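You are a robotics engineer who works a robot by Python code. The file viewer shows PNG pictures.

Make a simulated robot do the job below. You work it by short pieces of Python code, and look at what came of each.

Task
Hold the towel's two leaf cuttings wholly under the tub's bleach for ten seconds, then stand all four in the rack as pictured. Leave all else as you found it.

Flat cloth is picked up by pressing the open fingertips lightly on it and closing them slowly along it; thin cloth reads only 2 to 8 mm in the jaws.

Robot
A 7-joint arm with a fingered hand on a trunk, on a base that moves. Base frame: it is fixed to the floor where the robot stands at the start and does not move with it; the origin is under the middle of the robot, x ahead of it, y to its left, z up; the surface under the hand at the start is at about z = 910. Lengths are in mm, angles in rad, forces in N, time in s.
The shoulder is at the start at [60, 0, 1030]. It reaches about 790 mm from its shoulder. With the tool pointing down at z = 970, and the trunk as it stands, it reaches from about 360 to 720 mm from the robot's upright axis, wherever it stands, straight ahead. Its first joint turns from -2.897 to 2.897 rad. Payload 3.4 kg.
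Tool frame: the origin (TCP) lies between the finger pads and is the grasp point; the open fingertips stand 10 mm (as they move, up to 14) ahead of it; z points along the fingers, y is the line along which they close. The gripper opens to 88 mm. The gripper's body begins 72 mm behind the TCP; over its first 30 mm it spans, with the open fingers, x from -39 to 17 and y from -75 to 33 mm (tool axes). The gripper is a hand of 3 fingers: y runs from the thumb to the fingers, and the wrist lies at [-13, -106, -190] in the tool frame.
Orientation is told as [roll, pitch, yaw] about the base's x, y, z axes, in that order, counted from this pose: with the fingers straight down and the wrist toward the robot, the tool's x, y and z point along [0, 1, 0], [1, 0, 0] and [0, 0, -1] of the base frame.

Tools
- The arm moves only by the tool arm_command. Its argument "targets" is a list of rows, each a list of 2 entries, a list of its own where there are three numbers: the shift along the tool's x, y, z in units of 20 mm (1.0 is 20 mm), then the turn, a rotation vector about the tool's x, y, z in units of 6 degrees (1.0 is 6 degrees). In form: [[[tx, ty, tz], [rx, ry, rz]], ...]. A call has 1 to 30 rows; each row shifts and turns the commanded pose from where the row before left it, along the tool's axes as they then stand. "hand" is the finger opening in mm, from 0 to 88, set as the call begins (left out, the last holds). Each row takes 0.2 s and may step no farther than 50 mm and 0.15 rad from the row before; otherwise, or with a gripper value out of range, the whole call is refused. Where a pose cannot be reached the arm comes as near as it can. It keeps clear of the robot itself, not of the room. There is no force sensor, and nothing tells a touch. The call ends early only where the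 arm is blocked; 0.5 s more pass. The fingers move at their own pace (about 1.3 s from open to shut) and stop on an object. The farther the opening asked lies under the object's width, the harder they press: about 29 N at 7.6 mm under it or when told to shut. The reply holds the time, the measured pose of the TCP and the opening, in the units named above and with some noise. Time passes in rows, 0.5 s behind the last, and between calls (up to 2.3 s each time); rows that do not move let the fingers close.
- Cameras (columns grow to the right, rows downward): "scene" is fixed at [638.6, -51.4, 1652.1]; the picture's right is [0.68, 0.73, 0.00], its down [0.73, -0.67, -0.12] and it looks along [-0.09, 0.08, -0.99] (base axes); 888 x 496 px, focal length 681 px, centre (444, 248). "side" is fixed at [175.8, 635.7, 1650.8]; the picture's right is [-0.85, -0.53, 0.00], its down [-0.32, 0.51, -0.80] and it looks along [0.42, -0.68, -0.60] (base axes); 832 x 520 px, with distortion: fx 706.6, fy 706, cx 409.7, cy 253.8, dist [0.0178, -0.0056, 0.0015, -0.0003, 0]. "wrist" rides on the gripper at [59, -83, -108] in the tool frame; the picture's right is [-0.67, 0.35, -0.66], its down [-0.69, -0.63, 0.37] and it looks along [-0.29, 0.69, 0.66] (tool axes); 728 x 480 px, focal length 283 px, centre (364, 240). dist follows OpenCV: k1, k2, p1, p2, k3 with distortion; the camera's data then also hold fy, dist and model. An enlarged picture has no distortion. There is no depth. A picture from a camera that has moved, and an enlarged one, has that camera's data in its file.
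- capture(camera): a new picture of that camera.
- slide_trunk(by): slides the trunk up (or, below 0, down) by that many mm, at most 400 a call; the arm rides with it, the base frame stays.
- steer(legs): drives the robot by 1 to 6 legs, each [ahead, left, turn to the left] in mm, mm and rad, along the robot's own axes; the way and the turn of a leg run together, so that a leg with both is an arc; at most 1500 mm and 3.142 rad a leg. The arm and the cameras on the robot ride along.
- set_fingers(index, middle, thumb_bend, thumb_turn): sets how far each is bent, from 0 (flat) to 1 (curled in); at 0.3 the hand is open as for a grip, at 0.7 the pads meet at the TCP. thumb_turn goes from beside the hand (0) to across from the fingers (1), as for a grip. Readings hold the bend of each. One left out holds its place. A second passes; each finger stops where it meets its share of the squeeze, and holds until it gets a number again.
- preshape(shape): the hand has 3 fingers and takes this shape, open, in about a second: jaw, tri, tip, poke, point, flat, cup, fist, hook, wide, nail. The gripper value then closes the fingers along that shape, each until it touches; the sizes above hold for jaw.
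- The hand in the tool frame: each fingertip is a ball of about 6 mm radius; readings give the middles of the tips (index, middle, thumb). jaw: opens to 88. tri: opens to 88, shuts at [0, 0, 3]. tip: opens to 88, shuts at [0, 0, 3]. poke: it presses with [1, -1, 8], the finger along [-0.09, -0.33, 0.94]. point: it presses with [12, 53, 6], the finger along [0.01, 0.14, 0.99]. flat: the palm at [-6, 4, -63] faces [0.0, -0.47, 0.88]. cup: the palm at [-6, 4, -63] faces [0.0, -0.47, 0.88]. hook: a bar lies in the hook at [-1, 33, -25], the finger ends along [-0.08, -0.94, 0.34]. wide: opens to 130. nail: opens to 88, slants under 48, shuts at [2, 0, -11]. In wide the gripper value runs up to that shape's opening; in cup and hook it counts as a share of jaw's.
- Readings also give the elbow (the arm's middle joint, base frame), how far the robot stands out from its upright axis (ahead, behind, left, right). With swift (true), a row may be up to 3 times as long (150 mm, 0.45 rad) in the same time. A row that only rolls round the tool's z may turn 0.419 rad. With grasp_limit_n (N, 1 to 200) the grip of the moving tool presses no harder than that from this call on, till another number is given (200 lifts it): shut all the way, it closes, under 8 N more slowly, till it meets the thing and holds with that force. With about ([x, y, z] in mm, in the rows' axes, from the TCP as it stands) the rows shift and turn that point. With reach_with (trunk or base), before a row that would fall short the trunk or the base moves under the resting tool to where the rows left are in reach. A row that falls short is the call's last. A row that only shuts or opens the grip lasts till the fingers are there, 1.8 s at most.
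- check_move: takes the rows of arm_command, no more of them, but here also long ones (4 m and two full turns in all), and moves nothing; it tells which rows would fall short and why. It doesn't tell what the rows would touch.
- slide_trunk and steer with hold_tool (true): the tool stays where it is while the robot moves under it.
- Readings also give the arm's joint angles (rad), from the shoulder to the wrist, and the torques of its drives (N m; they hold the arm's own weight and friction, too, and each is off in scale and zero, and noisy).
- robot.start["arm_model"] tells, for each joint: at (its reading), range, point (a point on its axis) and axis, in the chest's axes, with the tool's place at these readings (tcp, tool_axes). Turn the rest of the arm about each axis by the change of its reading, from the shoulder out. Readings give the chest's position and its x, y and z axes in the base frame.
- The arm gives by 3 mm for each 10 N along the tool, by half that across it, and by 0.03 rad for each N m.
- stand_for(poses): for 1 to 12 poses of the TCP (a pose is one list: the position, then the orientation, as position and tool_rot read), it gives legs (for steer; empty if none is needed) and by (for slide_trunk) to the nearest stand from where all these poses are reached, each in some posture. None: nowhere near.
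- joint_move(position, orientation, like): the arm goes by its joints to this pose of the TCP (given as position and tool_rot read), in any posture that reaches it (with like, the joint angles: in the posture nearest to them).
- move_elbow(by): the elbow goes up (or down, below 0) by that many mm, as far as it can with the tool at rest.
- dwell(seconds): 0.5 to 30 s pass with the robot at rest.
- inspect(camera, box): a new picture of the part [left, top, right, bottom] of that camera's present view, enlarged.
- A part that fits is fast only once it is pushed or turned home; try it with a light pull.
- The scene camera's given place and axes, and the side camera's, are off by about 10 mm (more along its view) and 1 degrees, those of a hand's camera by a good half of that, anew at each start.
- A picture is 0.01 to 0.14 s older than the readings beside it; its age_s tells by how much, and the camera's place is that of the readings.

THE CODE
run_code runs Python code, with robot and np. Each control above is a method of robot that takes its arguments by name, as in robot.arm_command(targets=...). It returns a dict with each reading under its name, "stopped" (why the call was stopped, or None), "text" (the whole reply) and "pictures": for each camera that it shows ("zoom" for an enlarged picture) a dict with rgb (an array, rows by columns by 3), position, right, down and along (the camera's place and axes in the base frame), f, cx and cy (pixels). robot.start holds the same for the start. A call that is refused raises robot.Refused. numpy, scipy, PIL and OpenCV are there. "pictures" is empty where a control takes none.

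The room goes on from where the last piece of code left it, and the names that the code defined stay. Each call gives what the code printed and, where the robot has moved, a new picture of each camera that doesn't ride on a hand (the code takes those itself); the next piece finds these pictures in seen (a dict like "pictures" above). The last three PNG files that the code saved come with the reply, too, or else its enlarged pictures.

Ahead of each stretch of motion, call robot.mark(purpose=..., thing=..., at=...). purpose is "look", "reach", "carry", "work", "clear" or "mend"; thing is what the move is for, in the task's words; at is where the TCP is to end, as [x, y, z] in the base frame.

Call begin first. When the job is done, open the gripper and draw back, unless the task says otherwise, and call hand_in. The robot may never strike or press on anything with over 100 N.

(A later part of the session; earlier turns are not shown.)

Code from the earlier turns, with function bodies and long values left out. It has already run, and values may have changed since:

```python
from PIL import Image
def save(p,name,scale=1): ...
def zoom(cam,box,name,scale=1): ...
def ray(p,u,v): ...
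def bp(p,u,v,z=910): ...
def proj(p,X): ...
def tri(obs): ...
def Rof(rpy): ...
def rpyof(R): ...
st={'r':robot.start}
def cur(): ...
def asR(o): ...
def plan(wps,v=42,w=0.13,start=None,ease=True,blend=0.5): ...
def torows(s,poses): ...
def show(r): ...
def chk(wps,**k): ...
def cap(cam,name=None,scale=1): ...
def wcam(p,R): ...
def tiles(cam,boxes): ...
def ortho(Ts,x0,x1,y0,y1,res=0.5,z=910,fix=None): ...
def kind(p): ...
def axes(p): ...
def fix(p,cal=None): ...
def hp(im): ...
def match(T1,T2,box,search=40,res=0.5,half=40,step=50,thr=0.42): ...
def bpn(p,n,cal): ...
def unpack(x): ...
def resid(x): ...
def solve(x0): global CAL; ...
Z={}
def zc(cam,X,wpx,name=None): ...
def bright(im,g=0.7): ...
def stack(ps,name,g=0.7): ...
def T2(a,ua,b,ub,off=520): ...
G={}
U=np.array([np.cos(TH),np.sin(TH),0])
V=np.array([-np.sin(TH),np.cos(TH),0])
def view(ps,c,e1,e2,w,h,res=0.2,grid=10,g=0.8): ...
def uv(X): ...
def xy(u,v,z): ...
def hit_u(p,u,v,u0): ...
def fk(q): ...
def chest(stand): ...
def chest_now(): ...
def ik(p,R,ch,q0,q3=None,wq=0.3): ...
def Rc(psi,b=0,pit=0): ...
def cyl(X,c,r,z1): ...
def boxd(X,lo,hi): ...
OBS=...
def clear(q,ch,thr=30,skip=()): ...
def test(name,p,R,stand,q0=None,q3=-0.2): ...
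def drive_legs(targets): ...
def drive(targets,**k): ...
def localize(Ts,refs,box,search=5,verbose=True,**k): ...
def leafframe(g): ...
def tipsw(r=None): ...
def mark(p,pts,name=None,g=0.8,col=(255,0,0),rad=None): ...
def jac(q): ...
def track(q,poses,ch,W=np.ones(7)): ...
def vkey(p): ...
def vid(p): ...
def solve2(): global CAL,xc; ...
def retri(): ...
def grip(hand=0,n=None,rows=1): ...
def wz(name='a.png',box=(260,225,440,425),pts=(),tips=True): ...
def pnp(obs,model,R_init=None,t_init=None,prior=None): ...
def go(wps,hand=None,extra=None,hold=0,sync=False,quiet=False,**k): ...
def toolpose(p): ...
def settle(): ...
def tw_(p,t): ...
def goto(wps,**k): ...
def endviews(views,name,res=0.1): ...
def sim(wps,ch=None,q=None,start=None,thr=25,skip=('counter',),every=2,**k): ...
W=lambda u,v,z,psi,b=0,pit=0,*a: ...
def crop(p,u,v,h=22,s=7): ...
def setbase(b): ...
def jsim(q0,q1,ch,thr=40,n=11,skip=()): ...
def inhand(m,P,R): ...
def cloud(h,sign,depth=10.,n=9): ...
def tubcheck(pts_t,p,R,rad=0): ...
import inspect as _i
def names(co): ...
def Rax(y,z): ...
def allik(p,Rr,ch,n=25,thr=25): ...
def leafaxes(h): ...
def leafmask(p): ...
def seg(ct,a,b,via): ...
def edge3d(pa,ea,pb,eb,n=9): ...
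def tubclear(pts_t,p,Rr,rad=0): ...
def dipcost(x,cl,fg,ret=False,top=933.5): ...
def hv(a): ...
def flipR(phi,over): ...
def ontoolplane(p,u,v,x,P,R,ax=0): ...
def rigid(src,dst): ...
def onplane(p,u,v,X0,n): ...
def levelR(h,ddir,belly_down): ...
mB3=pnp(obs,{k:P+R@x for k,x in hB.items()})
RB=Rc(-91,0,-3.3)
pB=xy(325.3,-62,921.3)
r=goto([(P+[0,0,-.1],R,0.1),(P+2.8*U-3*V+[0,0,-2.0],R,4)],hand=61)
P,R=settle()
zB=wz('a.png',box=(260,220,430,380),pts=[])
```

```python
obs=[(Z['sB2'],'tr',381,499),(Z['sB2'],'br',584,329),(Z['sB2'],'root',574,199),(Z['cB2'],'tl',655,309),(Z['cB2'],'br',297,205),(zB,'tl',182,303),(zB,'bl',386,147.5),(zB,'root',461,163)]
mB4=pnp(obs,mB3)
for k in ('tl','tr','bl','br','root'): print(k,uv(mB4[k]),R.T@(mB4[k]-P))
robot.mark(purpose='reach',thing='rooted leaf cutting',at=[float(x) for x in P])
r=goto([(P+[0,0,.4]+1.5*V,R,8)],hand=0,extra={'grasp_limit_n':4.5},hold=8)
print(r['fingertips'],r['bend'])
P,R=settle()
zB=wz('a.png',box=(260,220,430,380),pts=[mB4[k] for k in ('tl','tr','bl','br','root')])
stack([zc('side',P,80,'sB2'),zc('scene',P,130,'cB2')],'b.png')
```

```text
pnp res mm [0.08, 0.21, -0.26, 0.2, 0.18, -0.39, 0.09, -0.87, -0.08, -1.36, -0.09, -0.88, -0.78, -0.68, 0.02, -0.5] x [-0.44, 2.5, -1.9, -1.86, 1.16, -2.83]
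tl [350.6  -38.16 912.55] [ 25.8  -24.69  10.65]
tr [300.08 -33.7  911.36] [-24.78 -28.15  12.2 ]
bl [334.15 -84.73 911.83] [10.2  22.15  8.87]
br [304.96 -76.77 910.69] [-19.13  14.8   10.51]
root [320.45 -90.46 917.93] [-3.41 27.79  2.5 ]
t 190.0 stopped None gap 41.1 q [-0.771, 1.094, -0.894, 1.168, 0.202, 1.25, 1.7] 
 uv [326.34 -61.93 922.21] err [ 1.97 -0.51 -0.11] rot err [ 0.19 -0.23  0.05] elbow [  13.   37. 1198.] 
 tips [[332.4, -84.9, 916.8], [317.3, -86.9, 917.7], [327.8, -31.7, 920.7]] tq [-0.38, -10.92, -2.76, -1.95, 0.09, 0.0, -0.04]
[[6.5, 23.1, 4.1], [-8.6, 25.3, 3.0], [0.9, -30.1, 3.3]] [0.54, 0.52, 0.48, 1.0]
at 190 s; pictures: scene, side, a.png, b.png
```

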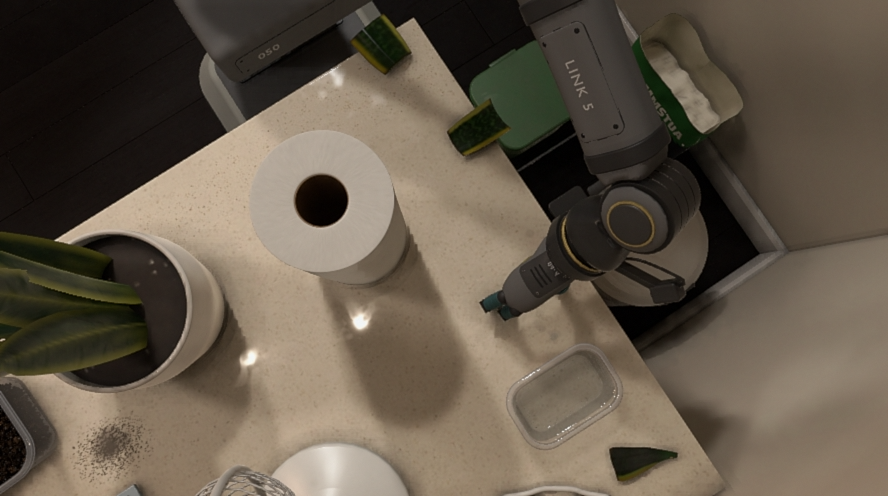

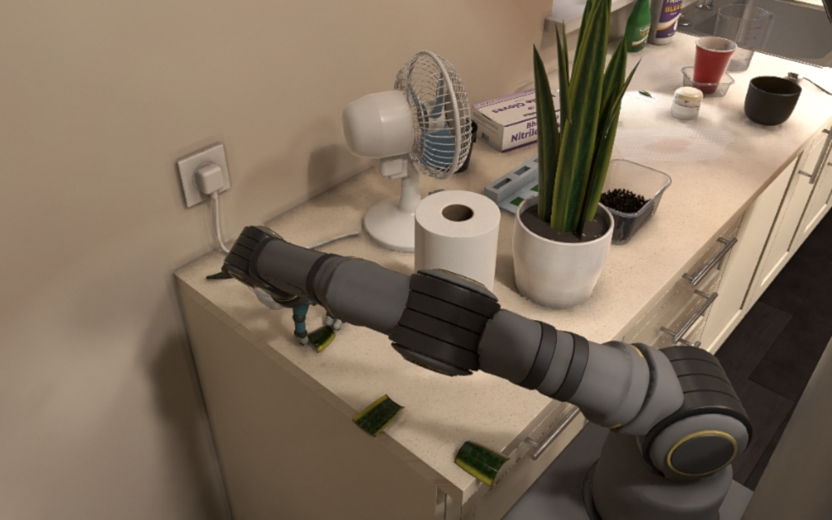

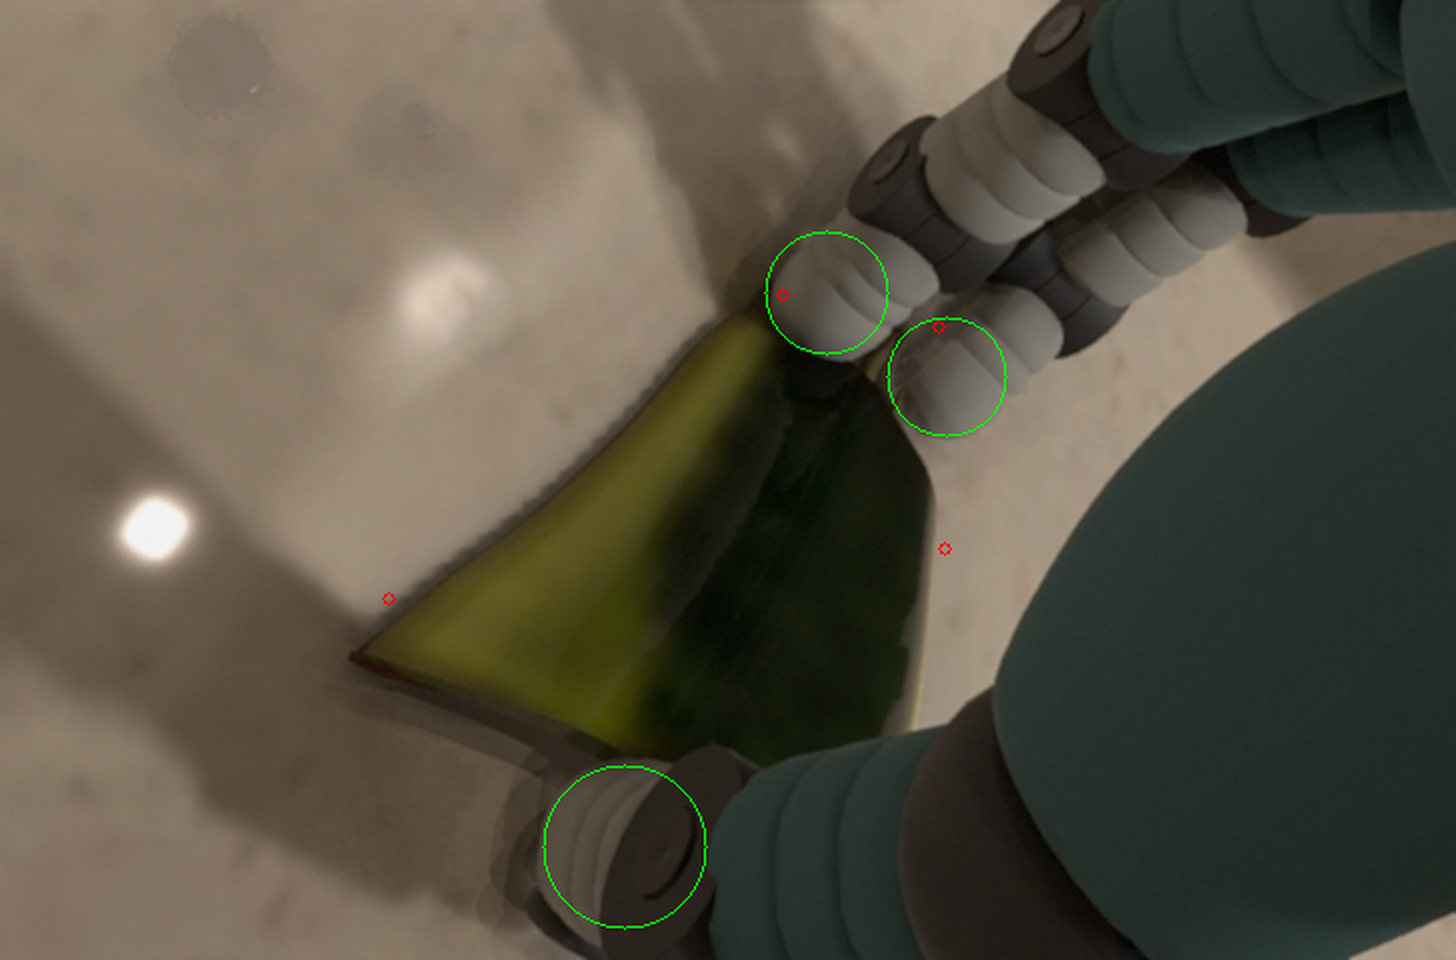

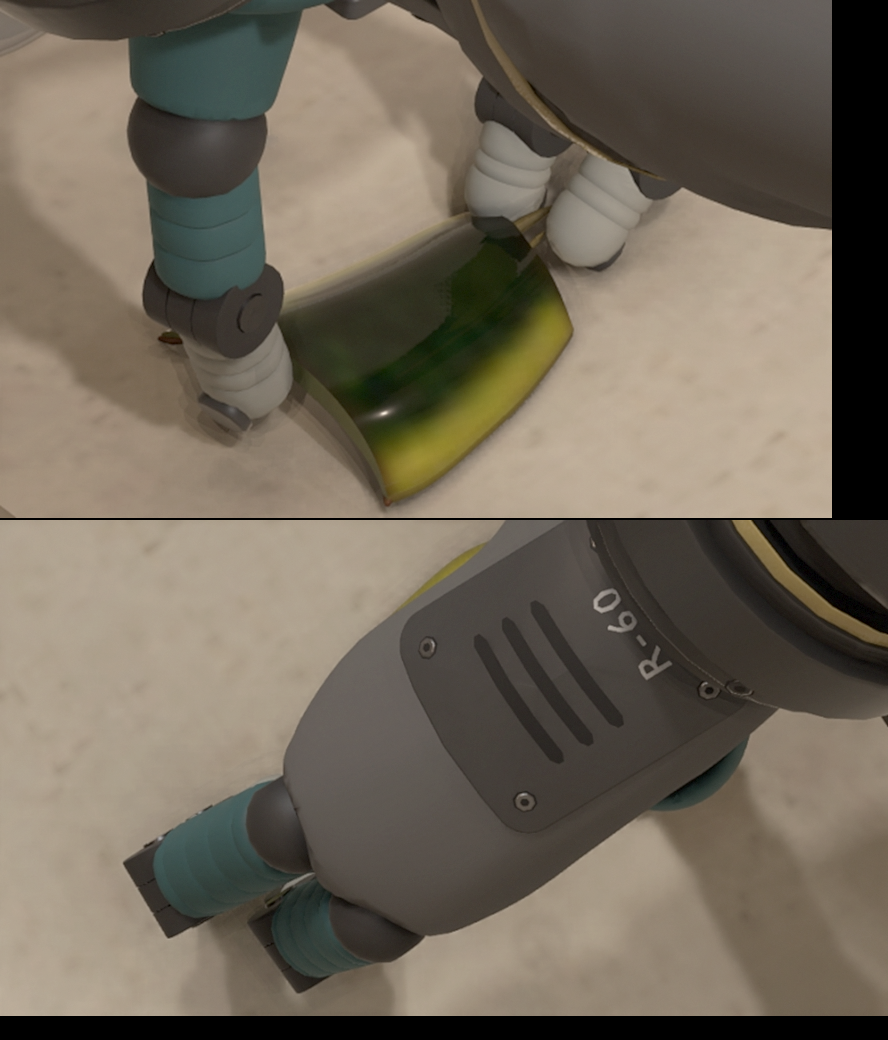

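```python
obs=[(Z['sB2'],'tr',387,504),(Z['sB2'],'br',574,337),(Z['sB2'],'tl',159,339),(zB,'tl',174.5,328.5)]
m=pnp(obs,mB4,prior=[.01,.01,.3,.3,.3,.01]);hB=inhand(m,P,R)
for k in ('tl','tr','bl','br','root'): print(k,uv(m[k]),hB[k])
robot.mark(purpose='carry',thing='rooted leaf cutting',at=[float(x) for x in xy(232,-11,922)])
r=goto([(P+[0,0,2.2]-5*U,R,10),(xy(255,-35,924.4),R,28),(xy(233,-14,924.0),R,20)],extra={'grasp_limit_n':3})
print(r['fingertips'])
P,R=settle()
zB=wz('a.png',box=(260,220,430,380),pts=[P+R@hB[k] for k in ('tl','tr','bl','br','root')])
stack([zc('side',P,90,'sB2'),zc('scene',P,150,'cB2')],'b.png')
```

```text
pnp res mm [-0.01, 0.16, 0.13, -0.1, 0.12, -0.29, -0.22, 0.19] x [1.55, 3.12, -0.38, 1.15, 1.31, 1.77]
tl [350.36 -33.2  911.42] [ 23.52 -28.45  12.48]
tr [299.67 -31.73 912.85] [-27.19 -29.13  11.09]
bl [336.63 -80.64 910.05] [10.6  19.21 11.06]
br [307.   -74.4  910.59] [-19.12  13.46  10.86]
root [323.61 -87.35 916.63] [-2.29 25.75  4.09]
t 191.7 stopped None gap 38.8 q [-1.141, 0.885, -0.956, 1.625, 0.148, 1.14, 1.836] 
 uv [233.06 -16.09 924.41] err [ 0.06 -2.09  0.41] rot err [-0.02 -0.02  0.06] elbow [ -62.   70. 1251.] 
 tips [[238.3, -37.7, 918.8], [223.7, -41.6, 920.4], [234.4, 12.8, 923.3]] tq [-0.89, -9.26, -2.52, -1.9, 0.23, 0.42, -0.07]
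[[5.6, 21.8, 4.4], [-8.9, 25.8, 2.5], [0.9, -28.8, 2.8]]
at 192 s; pictures: scene, side, a.png, b.png
```

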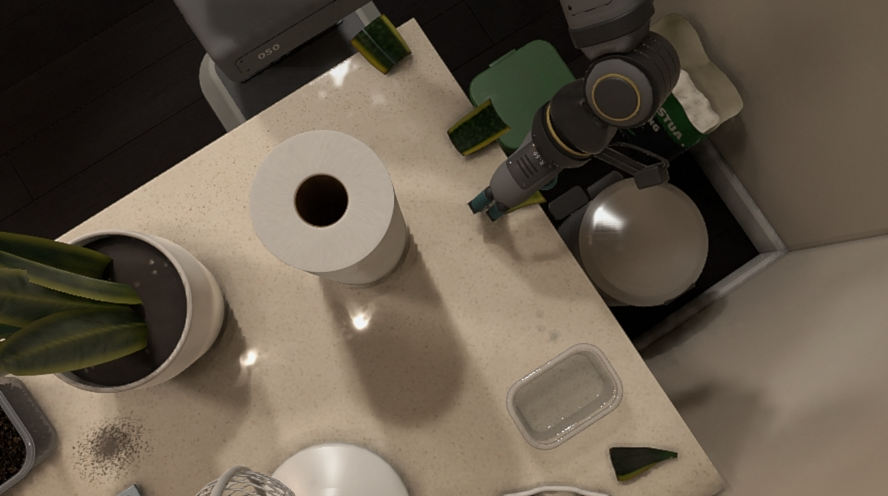

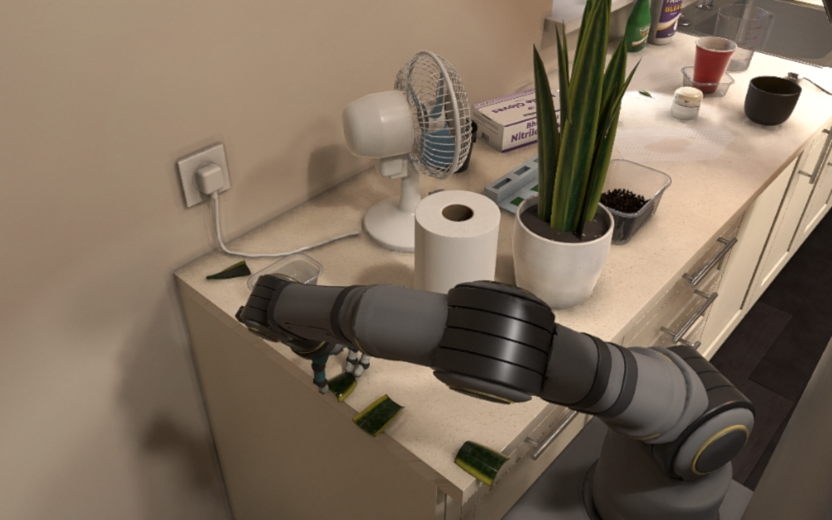

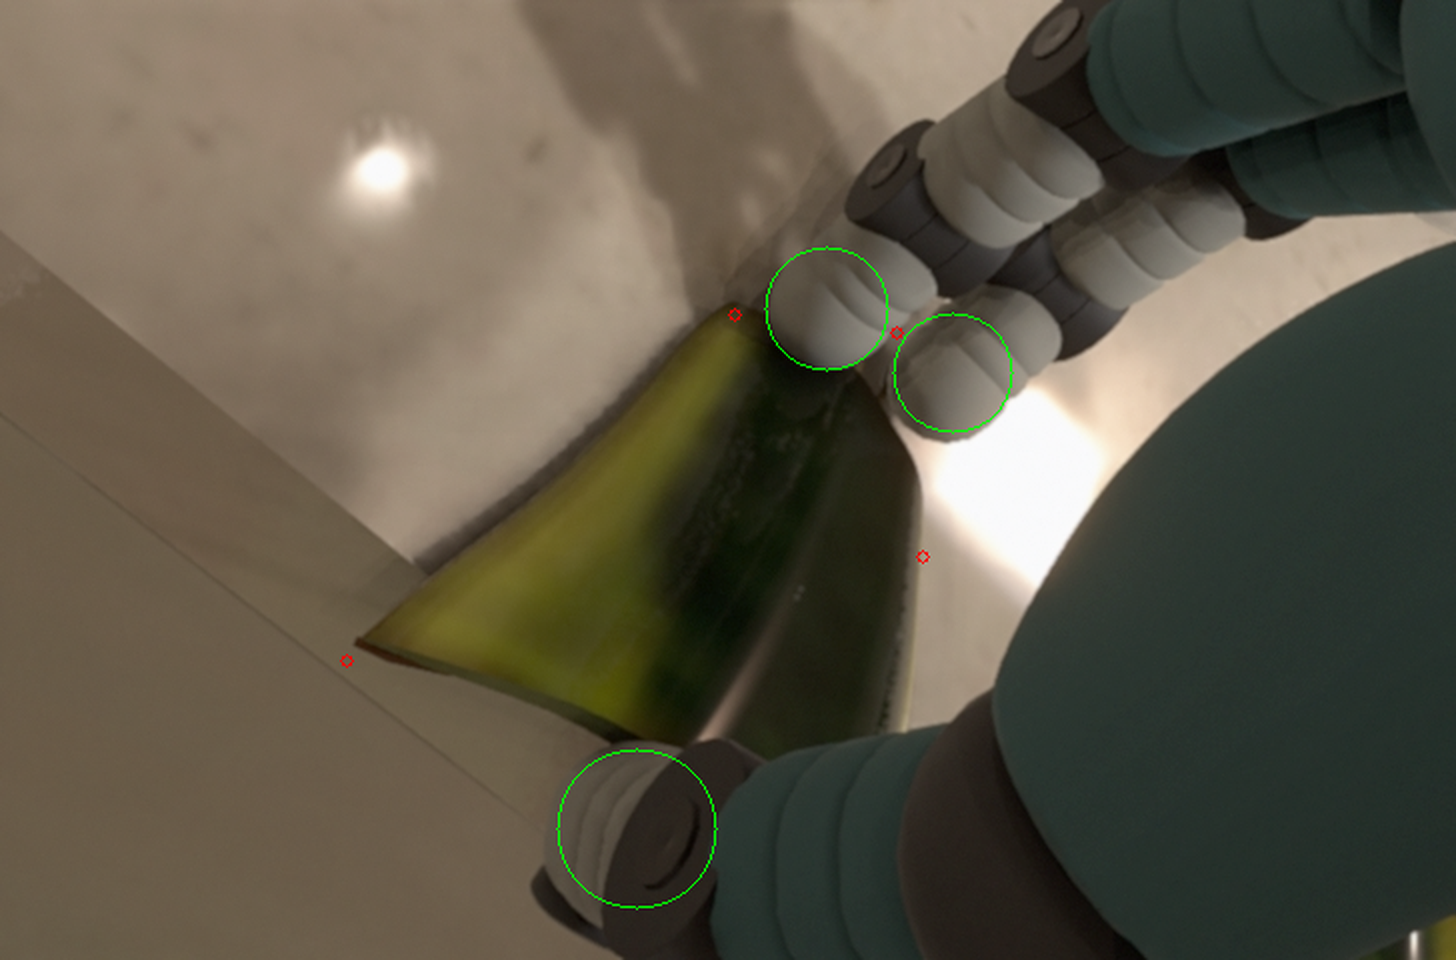

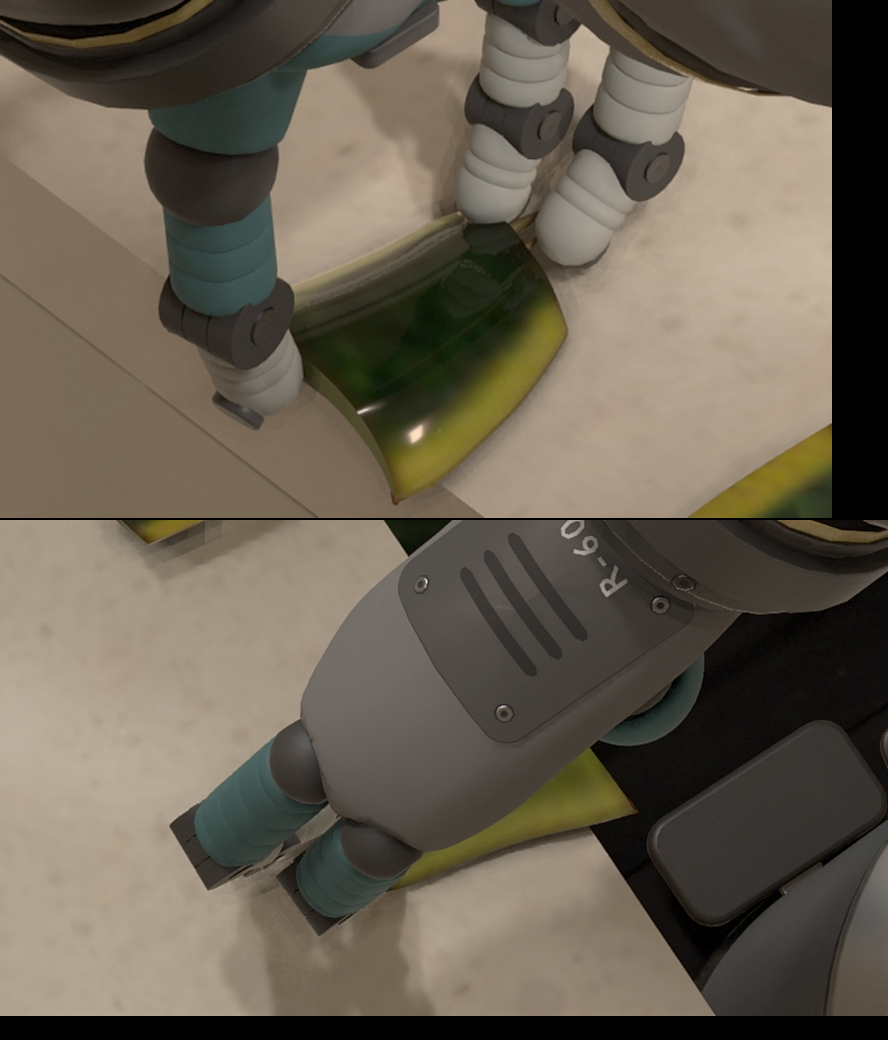

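```python
obs=[(Z['sB2'],'tr',395,503),(Z['sB2'],'br',567,333),(Z['cB2'],'tl',637,292),(zB,'tl',177.5,321),(zB,'bl',366.5,151)]
m=pnp(obs,{k:P+R@x for k,x in hB.items()});hB=inhand(m,P,R)
for k in ('tl','tr','bl','br','root'): print(k,uv(m[k]),hB[k])
for px in [(592,829-520),(715,1015-520),(385,0)]: print('edge',uv(bp(fix(Z['cB2']),*px,910)))
for px in [(3,158),(487,516)]: print('edge side',uv(bp(fix(Z['sB2']),*px,910)))
# weight: outline with the hollow cut of the wide end, thickness falling to the edges
Ls=np.array([uv(m['L%d'%i]) for i in range(9)]);Rs_=np.array([uv(m['R%d'%i]) for i in range(9)])
acc=[]
for s in np.linspace(0.0125,0.9875,40):
    a=np.array([np.interp(s*8,range(9),Ls[:,k]) for k in range(2)]);b=np.array([np.interp(s*8,range(9),Rs_[:,k]) for k in range(2)])
    for t in np.linspace(-0.95,0.95,20):
        x=(a+b)/2+(a-b)/2*t;x[1]-=3.0*s*(1-t*t);acc.append((*x,np.linalg.norm(a-b)*(1.2+2.9*(1-t*t))*(1-0.07*s*(1-t*t))))
acc=np.array(acc);print('cg',(acc[:,:2]*acc[:,2:]).sum(0)/acc[:,2].sum())
```

```text
pnp res mm [-0.32, 0.09, 0.14, -0.15, -0.27, -0.68, -0.18, -0.44, -0.19, -0.07] x [0.8, -1.03, 0.03, 0.62, -1.18, -0.2]
tl [258.12  11.58 915.19] [ 24.61 -27.49  10.85]
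tr [207.43  13.32 914.86] [-26.11 -28.39  11.21]
bl [244.21 -35.71 912.04] [11.46 20.13 11.22]
br [214.62 -29.32 911.7 ] [-18.23  14.24  11.89]
root [230.94 -42.52 917.97] [-1.7  26.79  4.89]
edge [256.65   3.71 910.  ]
edge [298.44   3.46 910.  ]
edge [186.15   3.71 910.  ]
edge side [306.29   3.73 910.  ]
edge side [198.8    2.88 910.  ]
cg [230.06  -9.61]
at 192 s; pictures: none, as the robot has not moved
```

```python
r=goto([(P+6.3*V+[0,0,.3],R,4)])
P,R=settle()
zB=wz('a.png',box=(260,220,430,380),pts=[P+R@hB[k] for k in ('tl','tr','bl','br','root')])
stack([zc('side',P,90,'sB2'),zc('scene',P,150,'cB2')],'b.png')
```

```text
t 192.8 stopped None gap 39.0 q [-1.147, 0.89, -0.951, 1.609, 0.15, 1.154, 1.847] 
 uv [233.25  -9.38 925.39] err [0.19 0.41 0.68] rot err [-0.1  -0.02 -0.05] elbow [ -63.   71. 1245.] 
 tips [[237.5, -31.0, 920.3], [223.2, -34.2, 921.6], [233.7, 19.8, 925.3]] tq [-1.04, -8.35, -1.69, -2.75, 0.61, 0.11, -0.06]
at 193 s; pictures: scene, side, a.png, b.png
```

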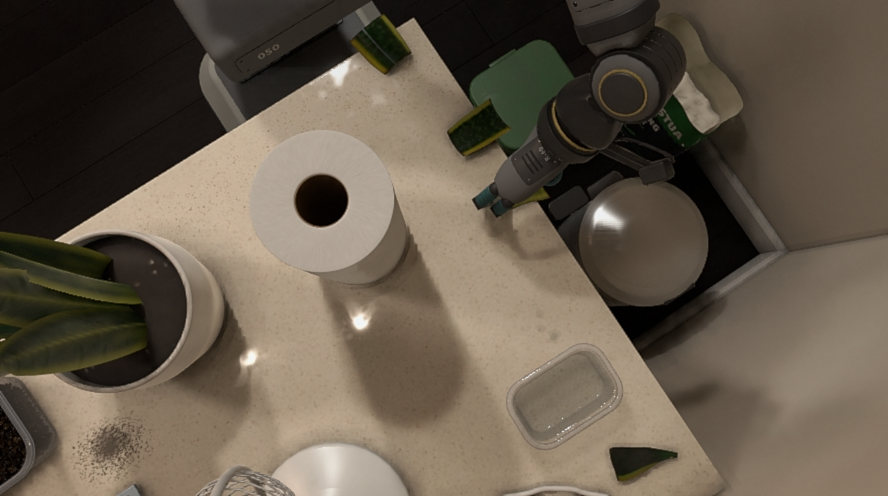

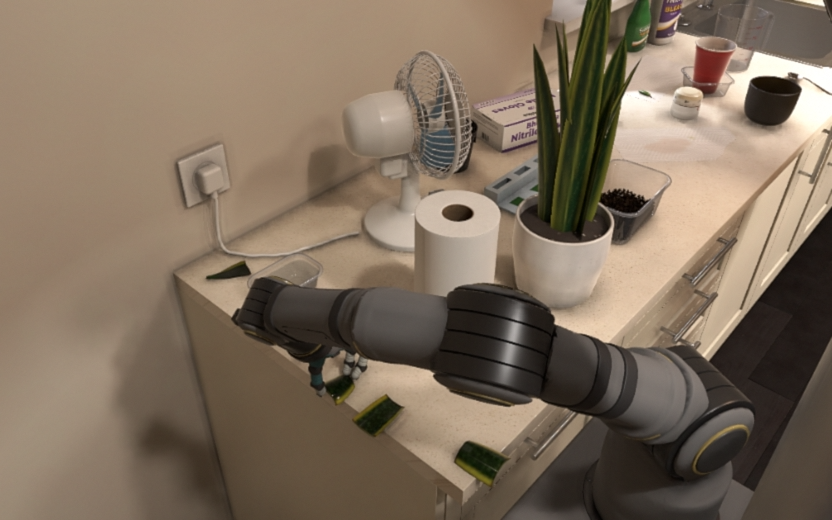

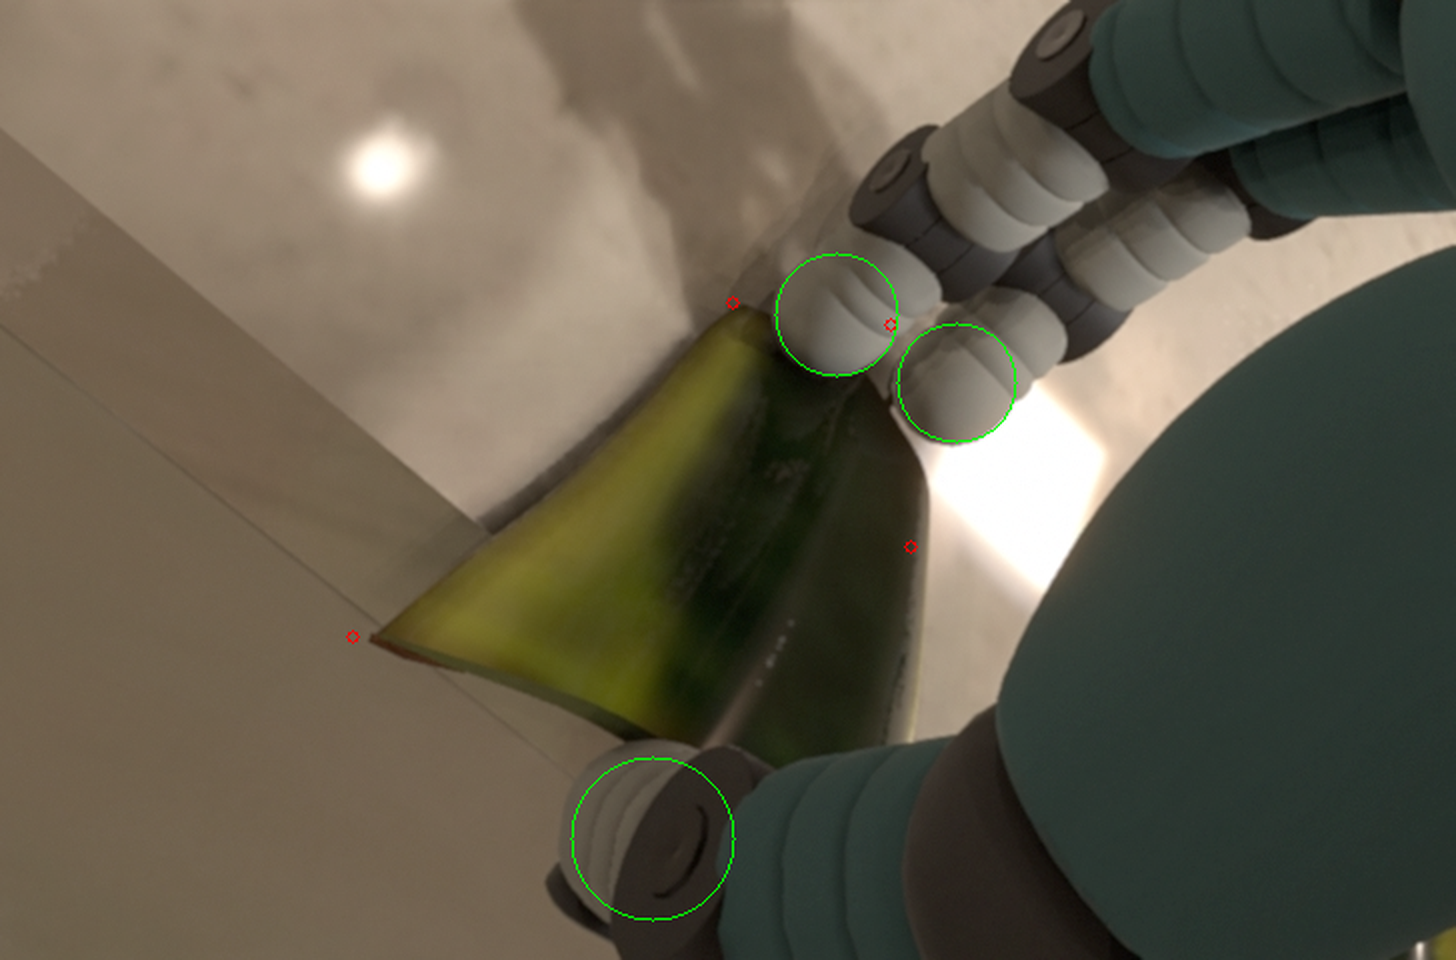

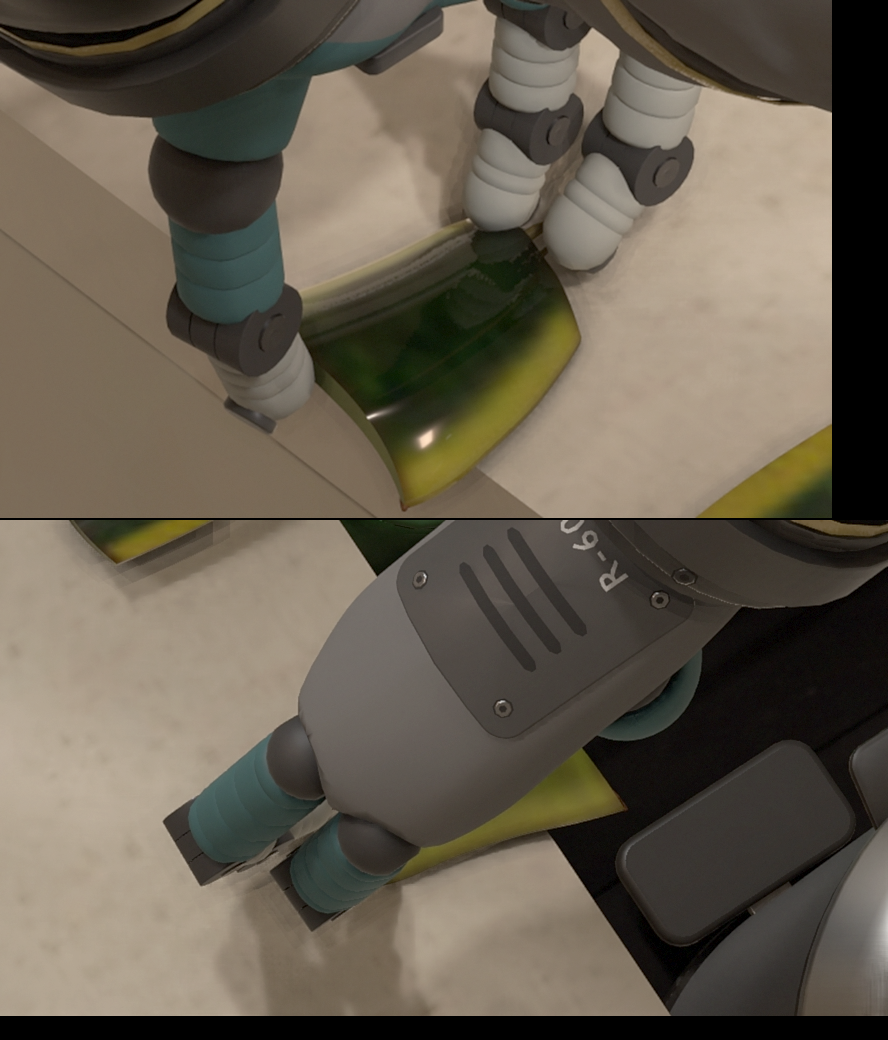

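```python
robot.mark(purpose='clear',thing='rooted leaf cutting',at=[float(x) for x in P+[0,0,25]])
r=goto([(P+[0,0,2.0],R,4)],ease=False,extra={'grasp_limit_n':1.5})
r=goto([(P+[0,0,2.3],R,0.3),(P+[0,0,24],R,12)],hand=56)
P,R=settle()
zB=wz('a.png',box=(230,200,430,400),pts=[])
cB=xy(232,-5,915)
stack([zc('side',cB,90,'sB2'),zc('scene',cB,150,'cB2')],'b.png')
```

```text
t 194.1 stopped None gap 38.2 q [-1.143, 0.888, -0.951, 1.606, 0.152, 1.159, 1.843] 
 uv [233.05  -7.73 924.78] err [-0.2   1.65 -2.62] rot err [0.14 0.11 0.01] elbow [ -64.   71. 1248.] 
 tips [[237.3, -27.7, 920.4], [223.9, -32.9, 920.2], [233.5, 21.4, 924.8]] tq [0.42, -9.01, -3.63, -2.61, -0.25, -0.15, -0.01]
t 198.2 stopped None gap 56.0 q [-1.166, 0.843, -0.984, 1.6, 0.122, 1.199, 1.838] 
 uv [233.34  -7.9  947.84] err [ 0.09  1.49 -1.56] rot err [-0.17 -0.27  0.01] elbow [ -71.   66. 1258.] 
 tips [[237.9, -41.4, 942.9], [223.9, -41.6, 943.6], [234.6, 27.2, 947.6]] tq [0.32, -10.05, -4.12, -3.52, -0.45, 0.14, -0.04]
at 198 s; pictures: scene, side, a.png, b.png
```

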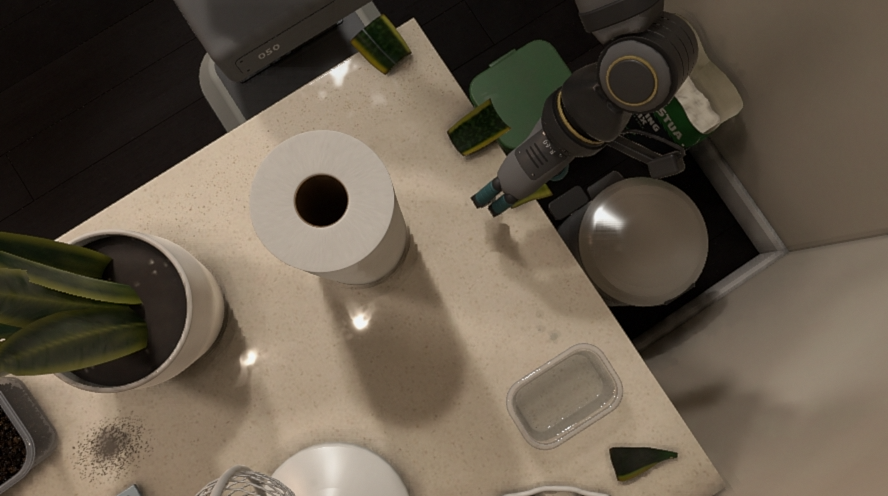

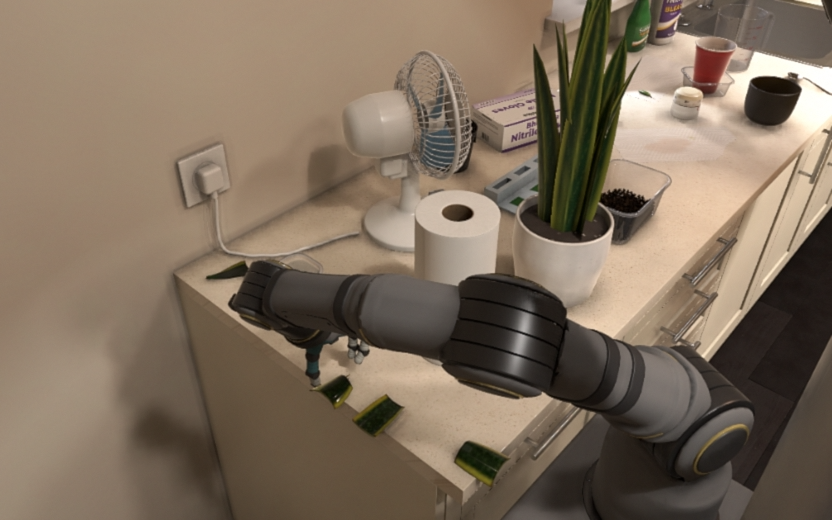

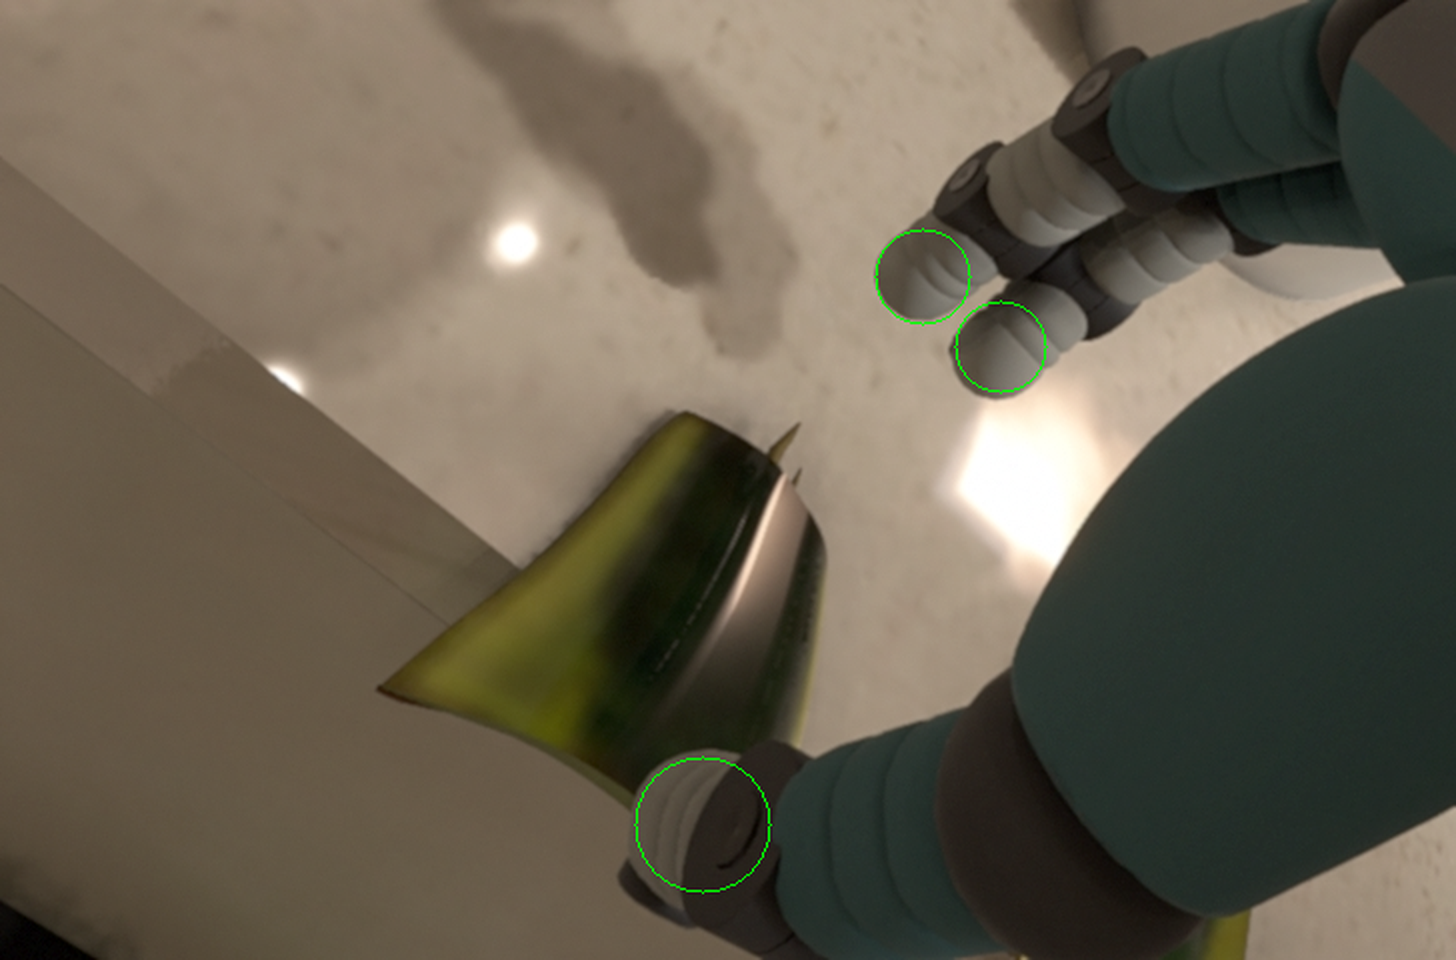

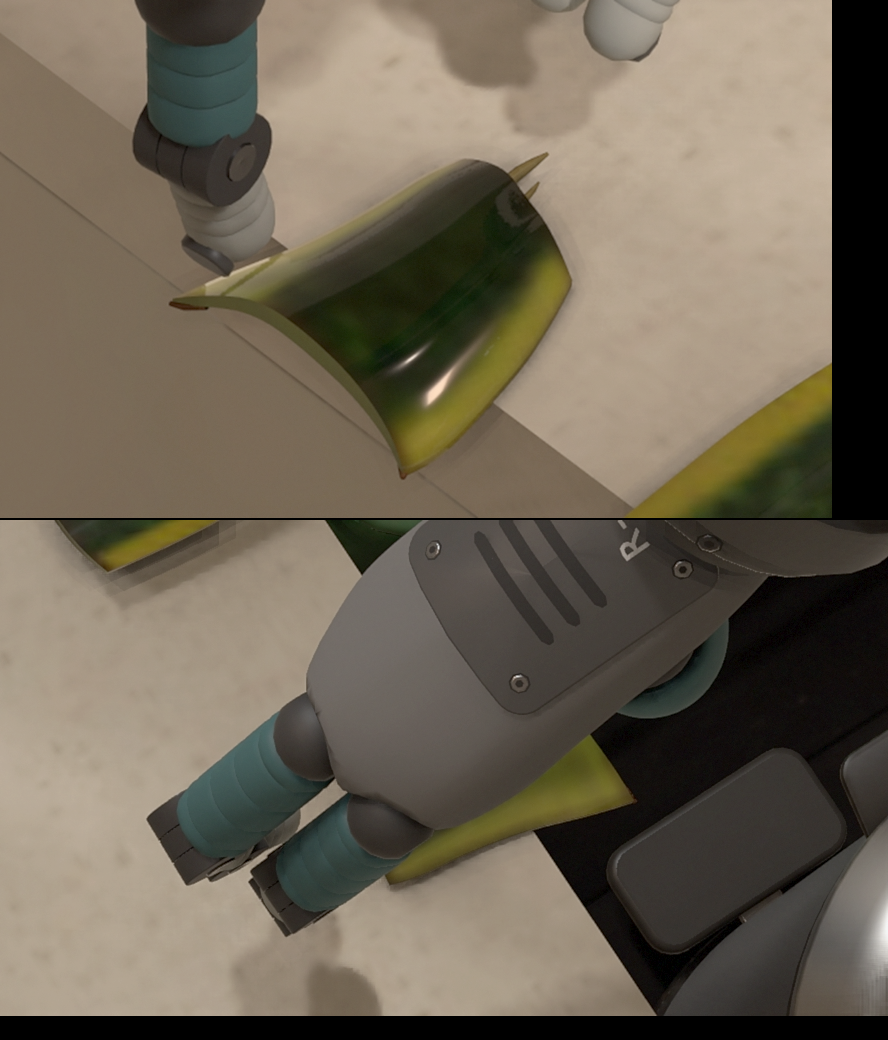

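```python
obs=[(Z['sB2'],'tl',169,303),(Z['sB2'],'tr',403,478),(Z['sB2'],'br',572,287),(Z['sB2'],'root',549,153),(Z['cB2'],'tl',636,281),(Z['cB2'],'bl',390,364),(zB,'tl',188.5,344.5),(zB,'bl',342,205.5),(zB,'root',400,211.5)]
G['B2']=pnp(obs,m)
for k in ('tl','tr','bl','br','root','k0','k8'): print(k,uv(G['B2'][k]))
cC=np.mean([G['C'][k] for k in ('bl','br','tl')],0)
pa=zc('side',cC,70,'sC');pb=zc('scene',cC,130,'cC')
Image.fromarray(np.vstack([np.pad(bright(mark(p_,list(G['C'].values()),g=1),0.6),((0,520-p_['rgb'].shape[0]),(0,888-p_['rgb'].shape[1]),(0,0))) for p_ in (pa,pb)])).save('b.png')
```

```text
pnp res mm [-0.1, 0.47, -0.26, 0.03, -0.48, 0.14, -0.43, 0.58, -0.06, -0.64, -0.21, -0.51, 0.39, -0.75, -0.24, -0.52, 0.42, -0.81] x [0.57, 10.62, -2.88, -1.67, 1.24, 1.23]
tl [255.9   23.27 910.11]
tr [205.18  22.95 911.3 ]
bl [243.89 -24.65 910.32]
br [214.06 -19.48 910.54]
root [231.09 -31.6  917.08]
k0 [228.2  -22.44 918.85]
k8 [229.38  22.43 921.95]
at 198 s; pictures: b.png
```

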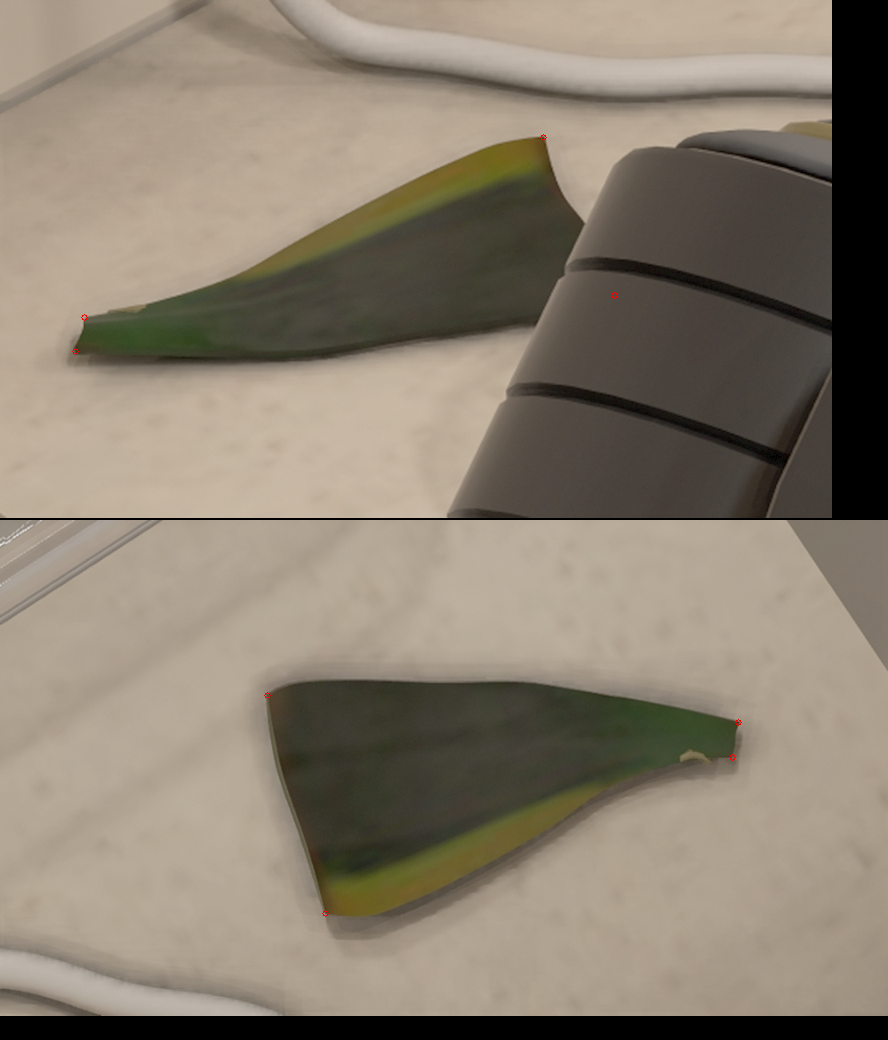

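```python
print(st['r']['text'])
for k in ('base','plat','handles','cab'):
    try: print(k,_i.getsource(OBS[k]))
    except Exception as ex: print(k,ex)
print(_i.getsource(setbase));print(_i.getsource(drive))
for q4 in (0.03,0.1,0.2,0.3,0.5):
    q=np.zeros(7);q[3]=q4;pts_=fk(q)[2];print(q4,np.linalg.norm(pts_[5]-pts_[1]))
zoom('side',[400,340,688,520],'a.png',2)
zoom('scene',[160,0,460,168],'b.png',2)
```

```text
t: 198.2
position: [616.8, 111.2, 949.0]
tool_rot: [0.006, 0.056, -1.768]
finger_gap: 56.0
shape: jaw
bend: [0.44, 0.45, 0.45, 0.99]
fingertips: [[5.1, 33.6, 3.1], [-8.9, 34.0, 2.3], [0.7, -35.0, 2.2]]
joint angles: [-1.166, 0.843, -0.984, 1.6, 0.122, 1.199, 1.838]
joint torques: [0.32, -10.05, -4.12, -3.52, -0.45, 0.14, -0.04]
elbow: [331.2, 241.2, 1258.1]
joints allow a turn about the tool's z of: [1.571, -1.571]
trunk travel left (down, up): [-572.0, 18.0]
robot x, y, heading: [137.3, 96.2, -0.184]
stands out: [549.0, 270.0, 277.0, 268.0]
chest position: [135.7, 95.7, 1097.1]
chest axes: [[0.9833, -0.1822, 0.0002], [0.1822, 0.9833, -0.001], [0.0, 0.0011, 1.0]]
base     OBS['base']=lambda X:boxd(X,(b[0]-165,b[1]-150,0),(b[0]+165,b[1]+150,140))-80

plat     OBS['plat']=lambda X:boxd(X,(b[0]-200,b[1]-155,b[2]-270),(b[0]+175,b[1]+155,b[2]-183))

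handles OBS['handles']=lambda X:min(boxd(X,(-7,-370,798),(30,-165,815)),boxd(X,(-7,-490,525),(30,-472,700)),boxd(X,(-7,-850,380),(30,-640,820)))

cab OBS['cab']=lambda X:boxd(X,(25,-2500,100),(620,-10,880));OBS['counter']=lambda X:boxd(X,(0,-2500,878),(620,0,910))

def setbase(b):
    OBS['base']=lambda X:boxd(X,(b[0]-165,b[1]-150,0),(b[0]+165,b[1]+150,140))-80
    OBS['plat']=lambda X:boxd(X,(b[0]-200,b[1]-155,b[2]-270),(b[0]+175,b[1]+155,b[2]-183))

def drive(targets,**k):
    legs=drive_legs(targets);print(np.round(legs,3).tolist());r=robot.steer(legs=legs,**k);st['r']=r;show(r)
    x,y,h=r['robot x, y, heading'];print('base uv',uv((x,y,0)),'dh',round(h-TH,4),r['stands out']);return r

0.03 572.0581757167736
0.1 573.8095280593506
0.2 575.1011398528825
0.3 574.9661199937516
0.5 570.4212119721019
at 198 s; pictures: a.png, b.png
```

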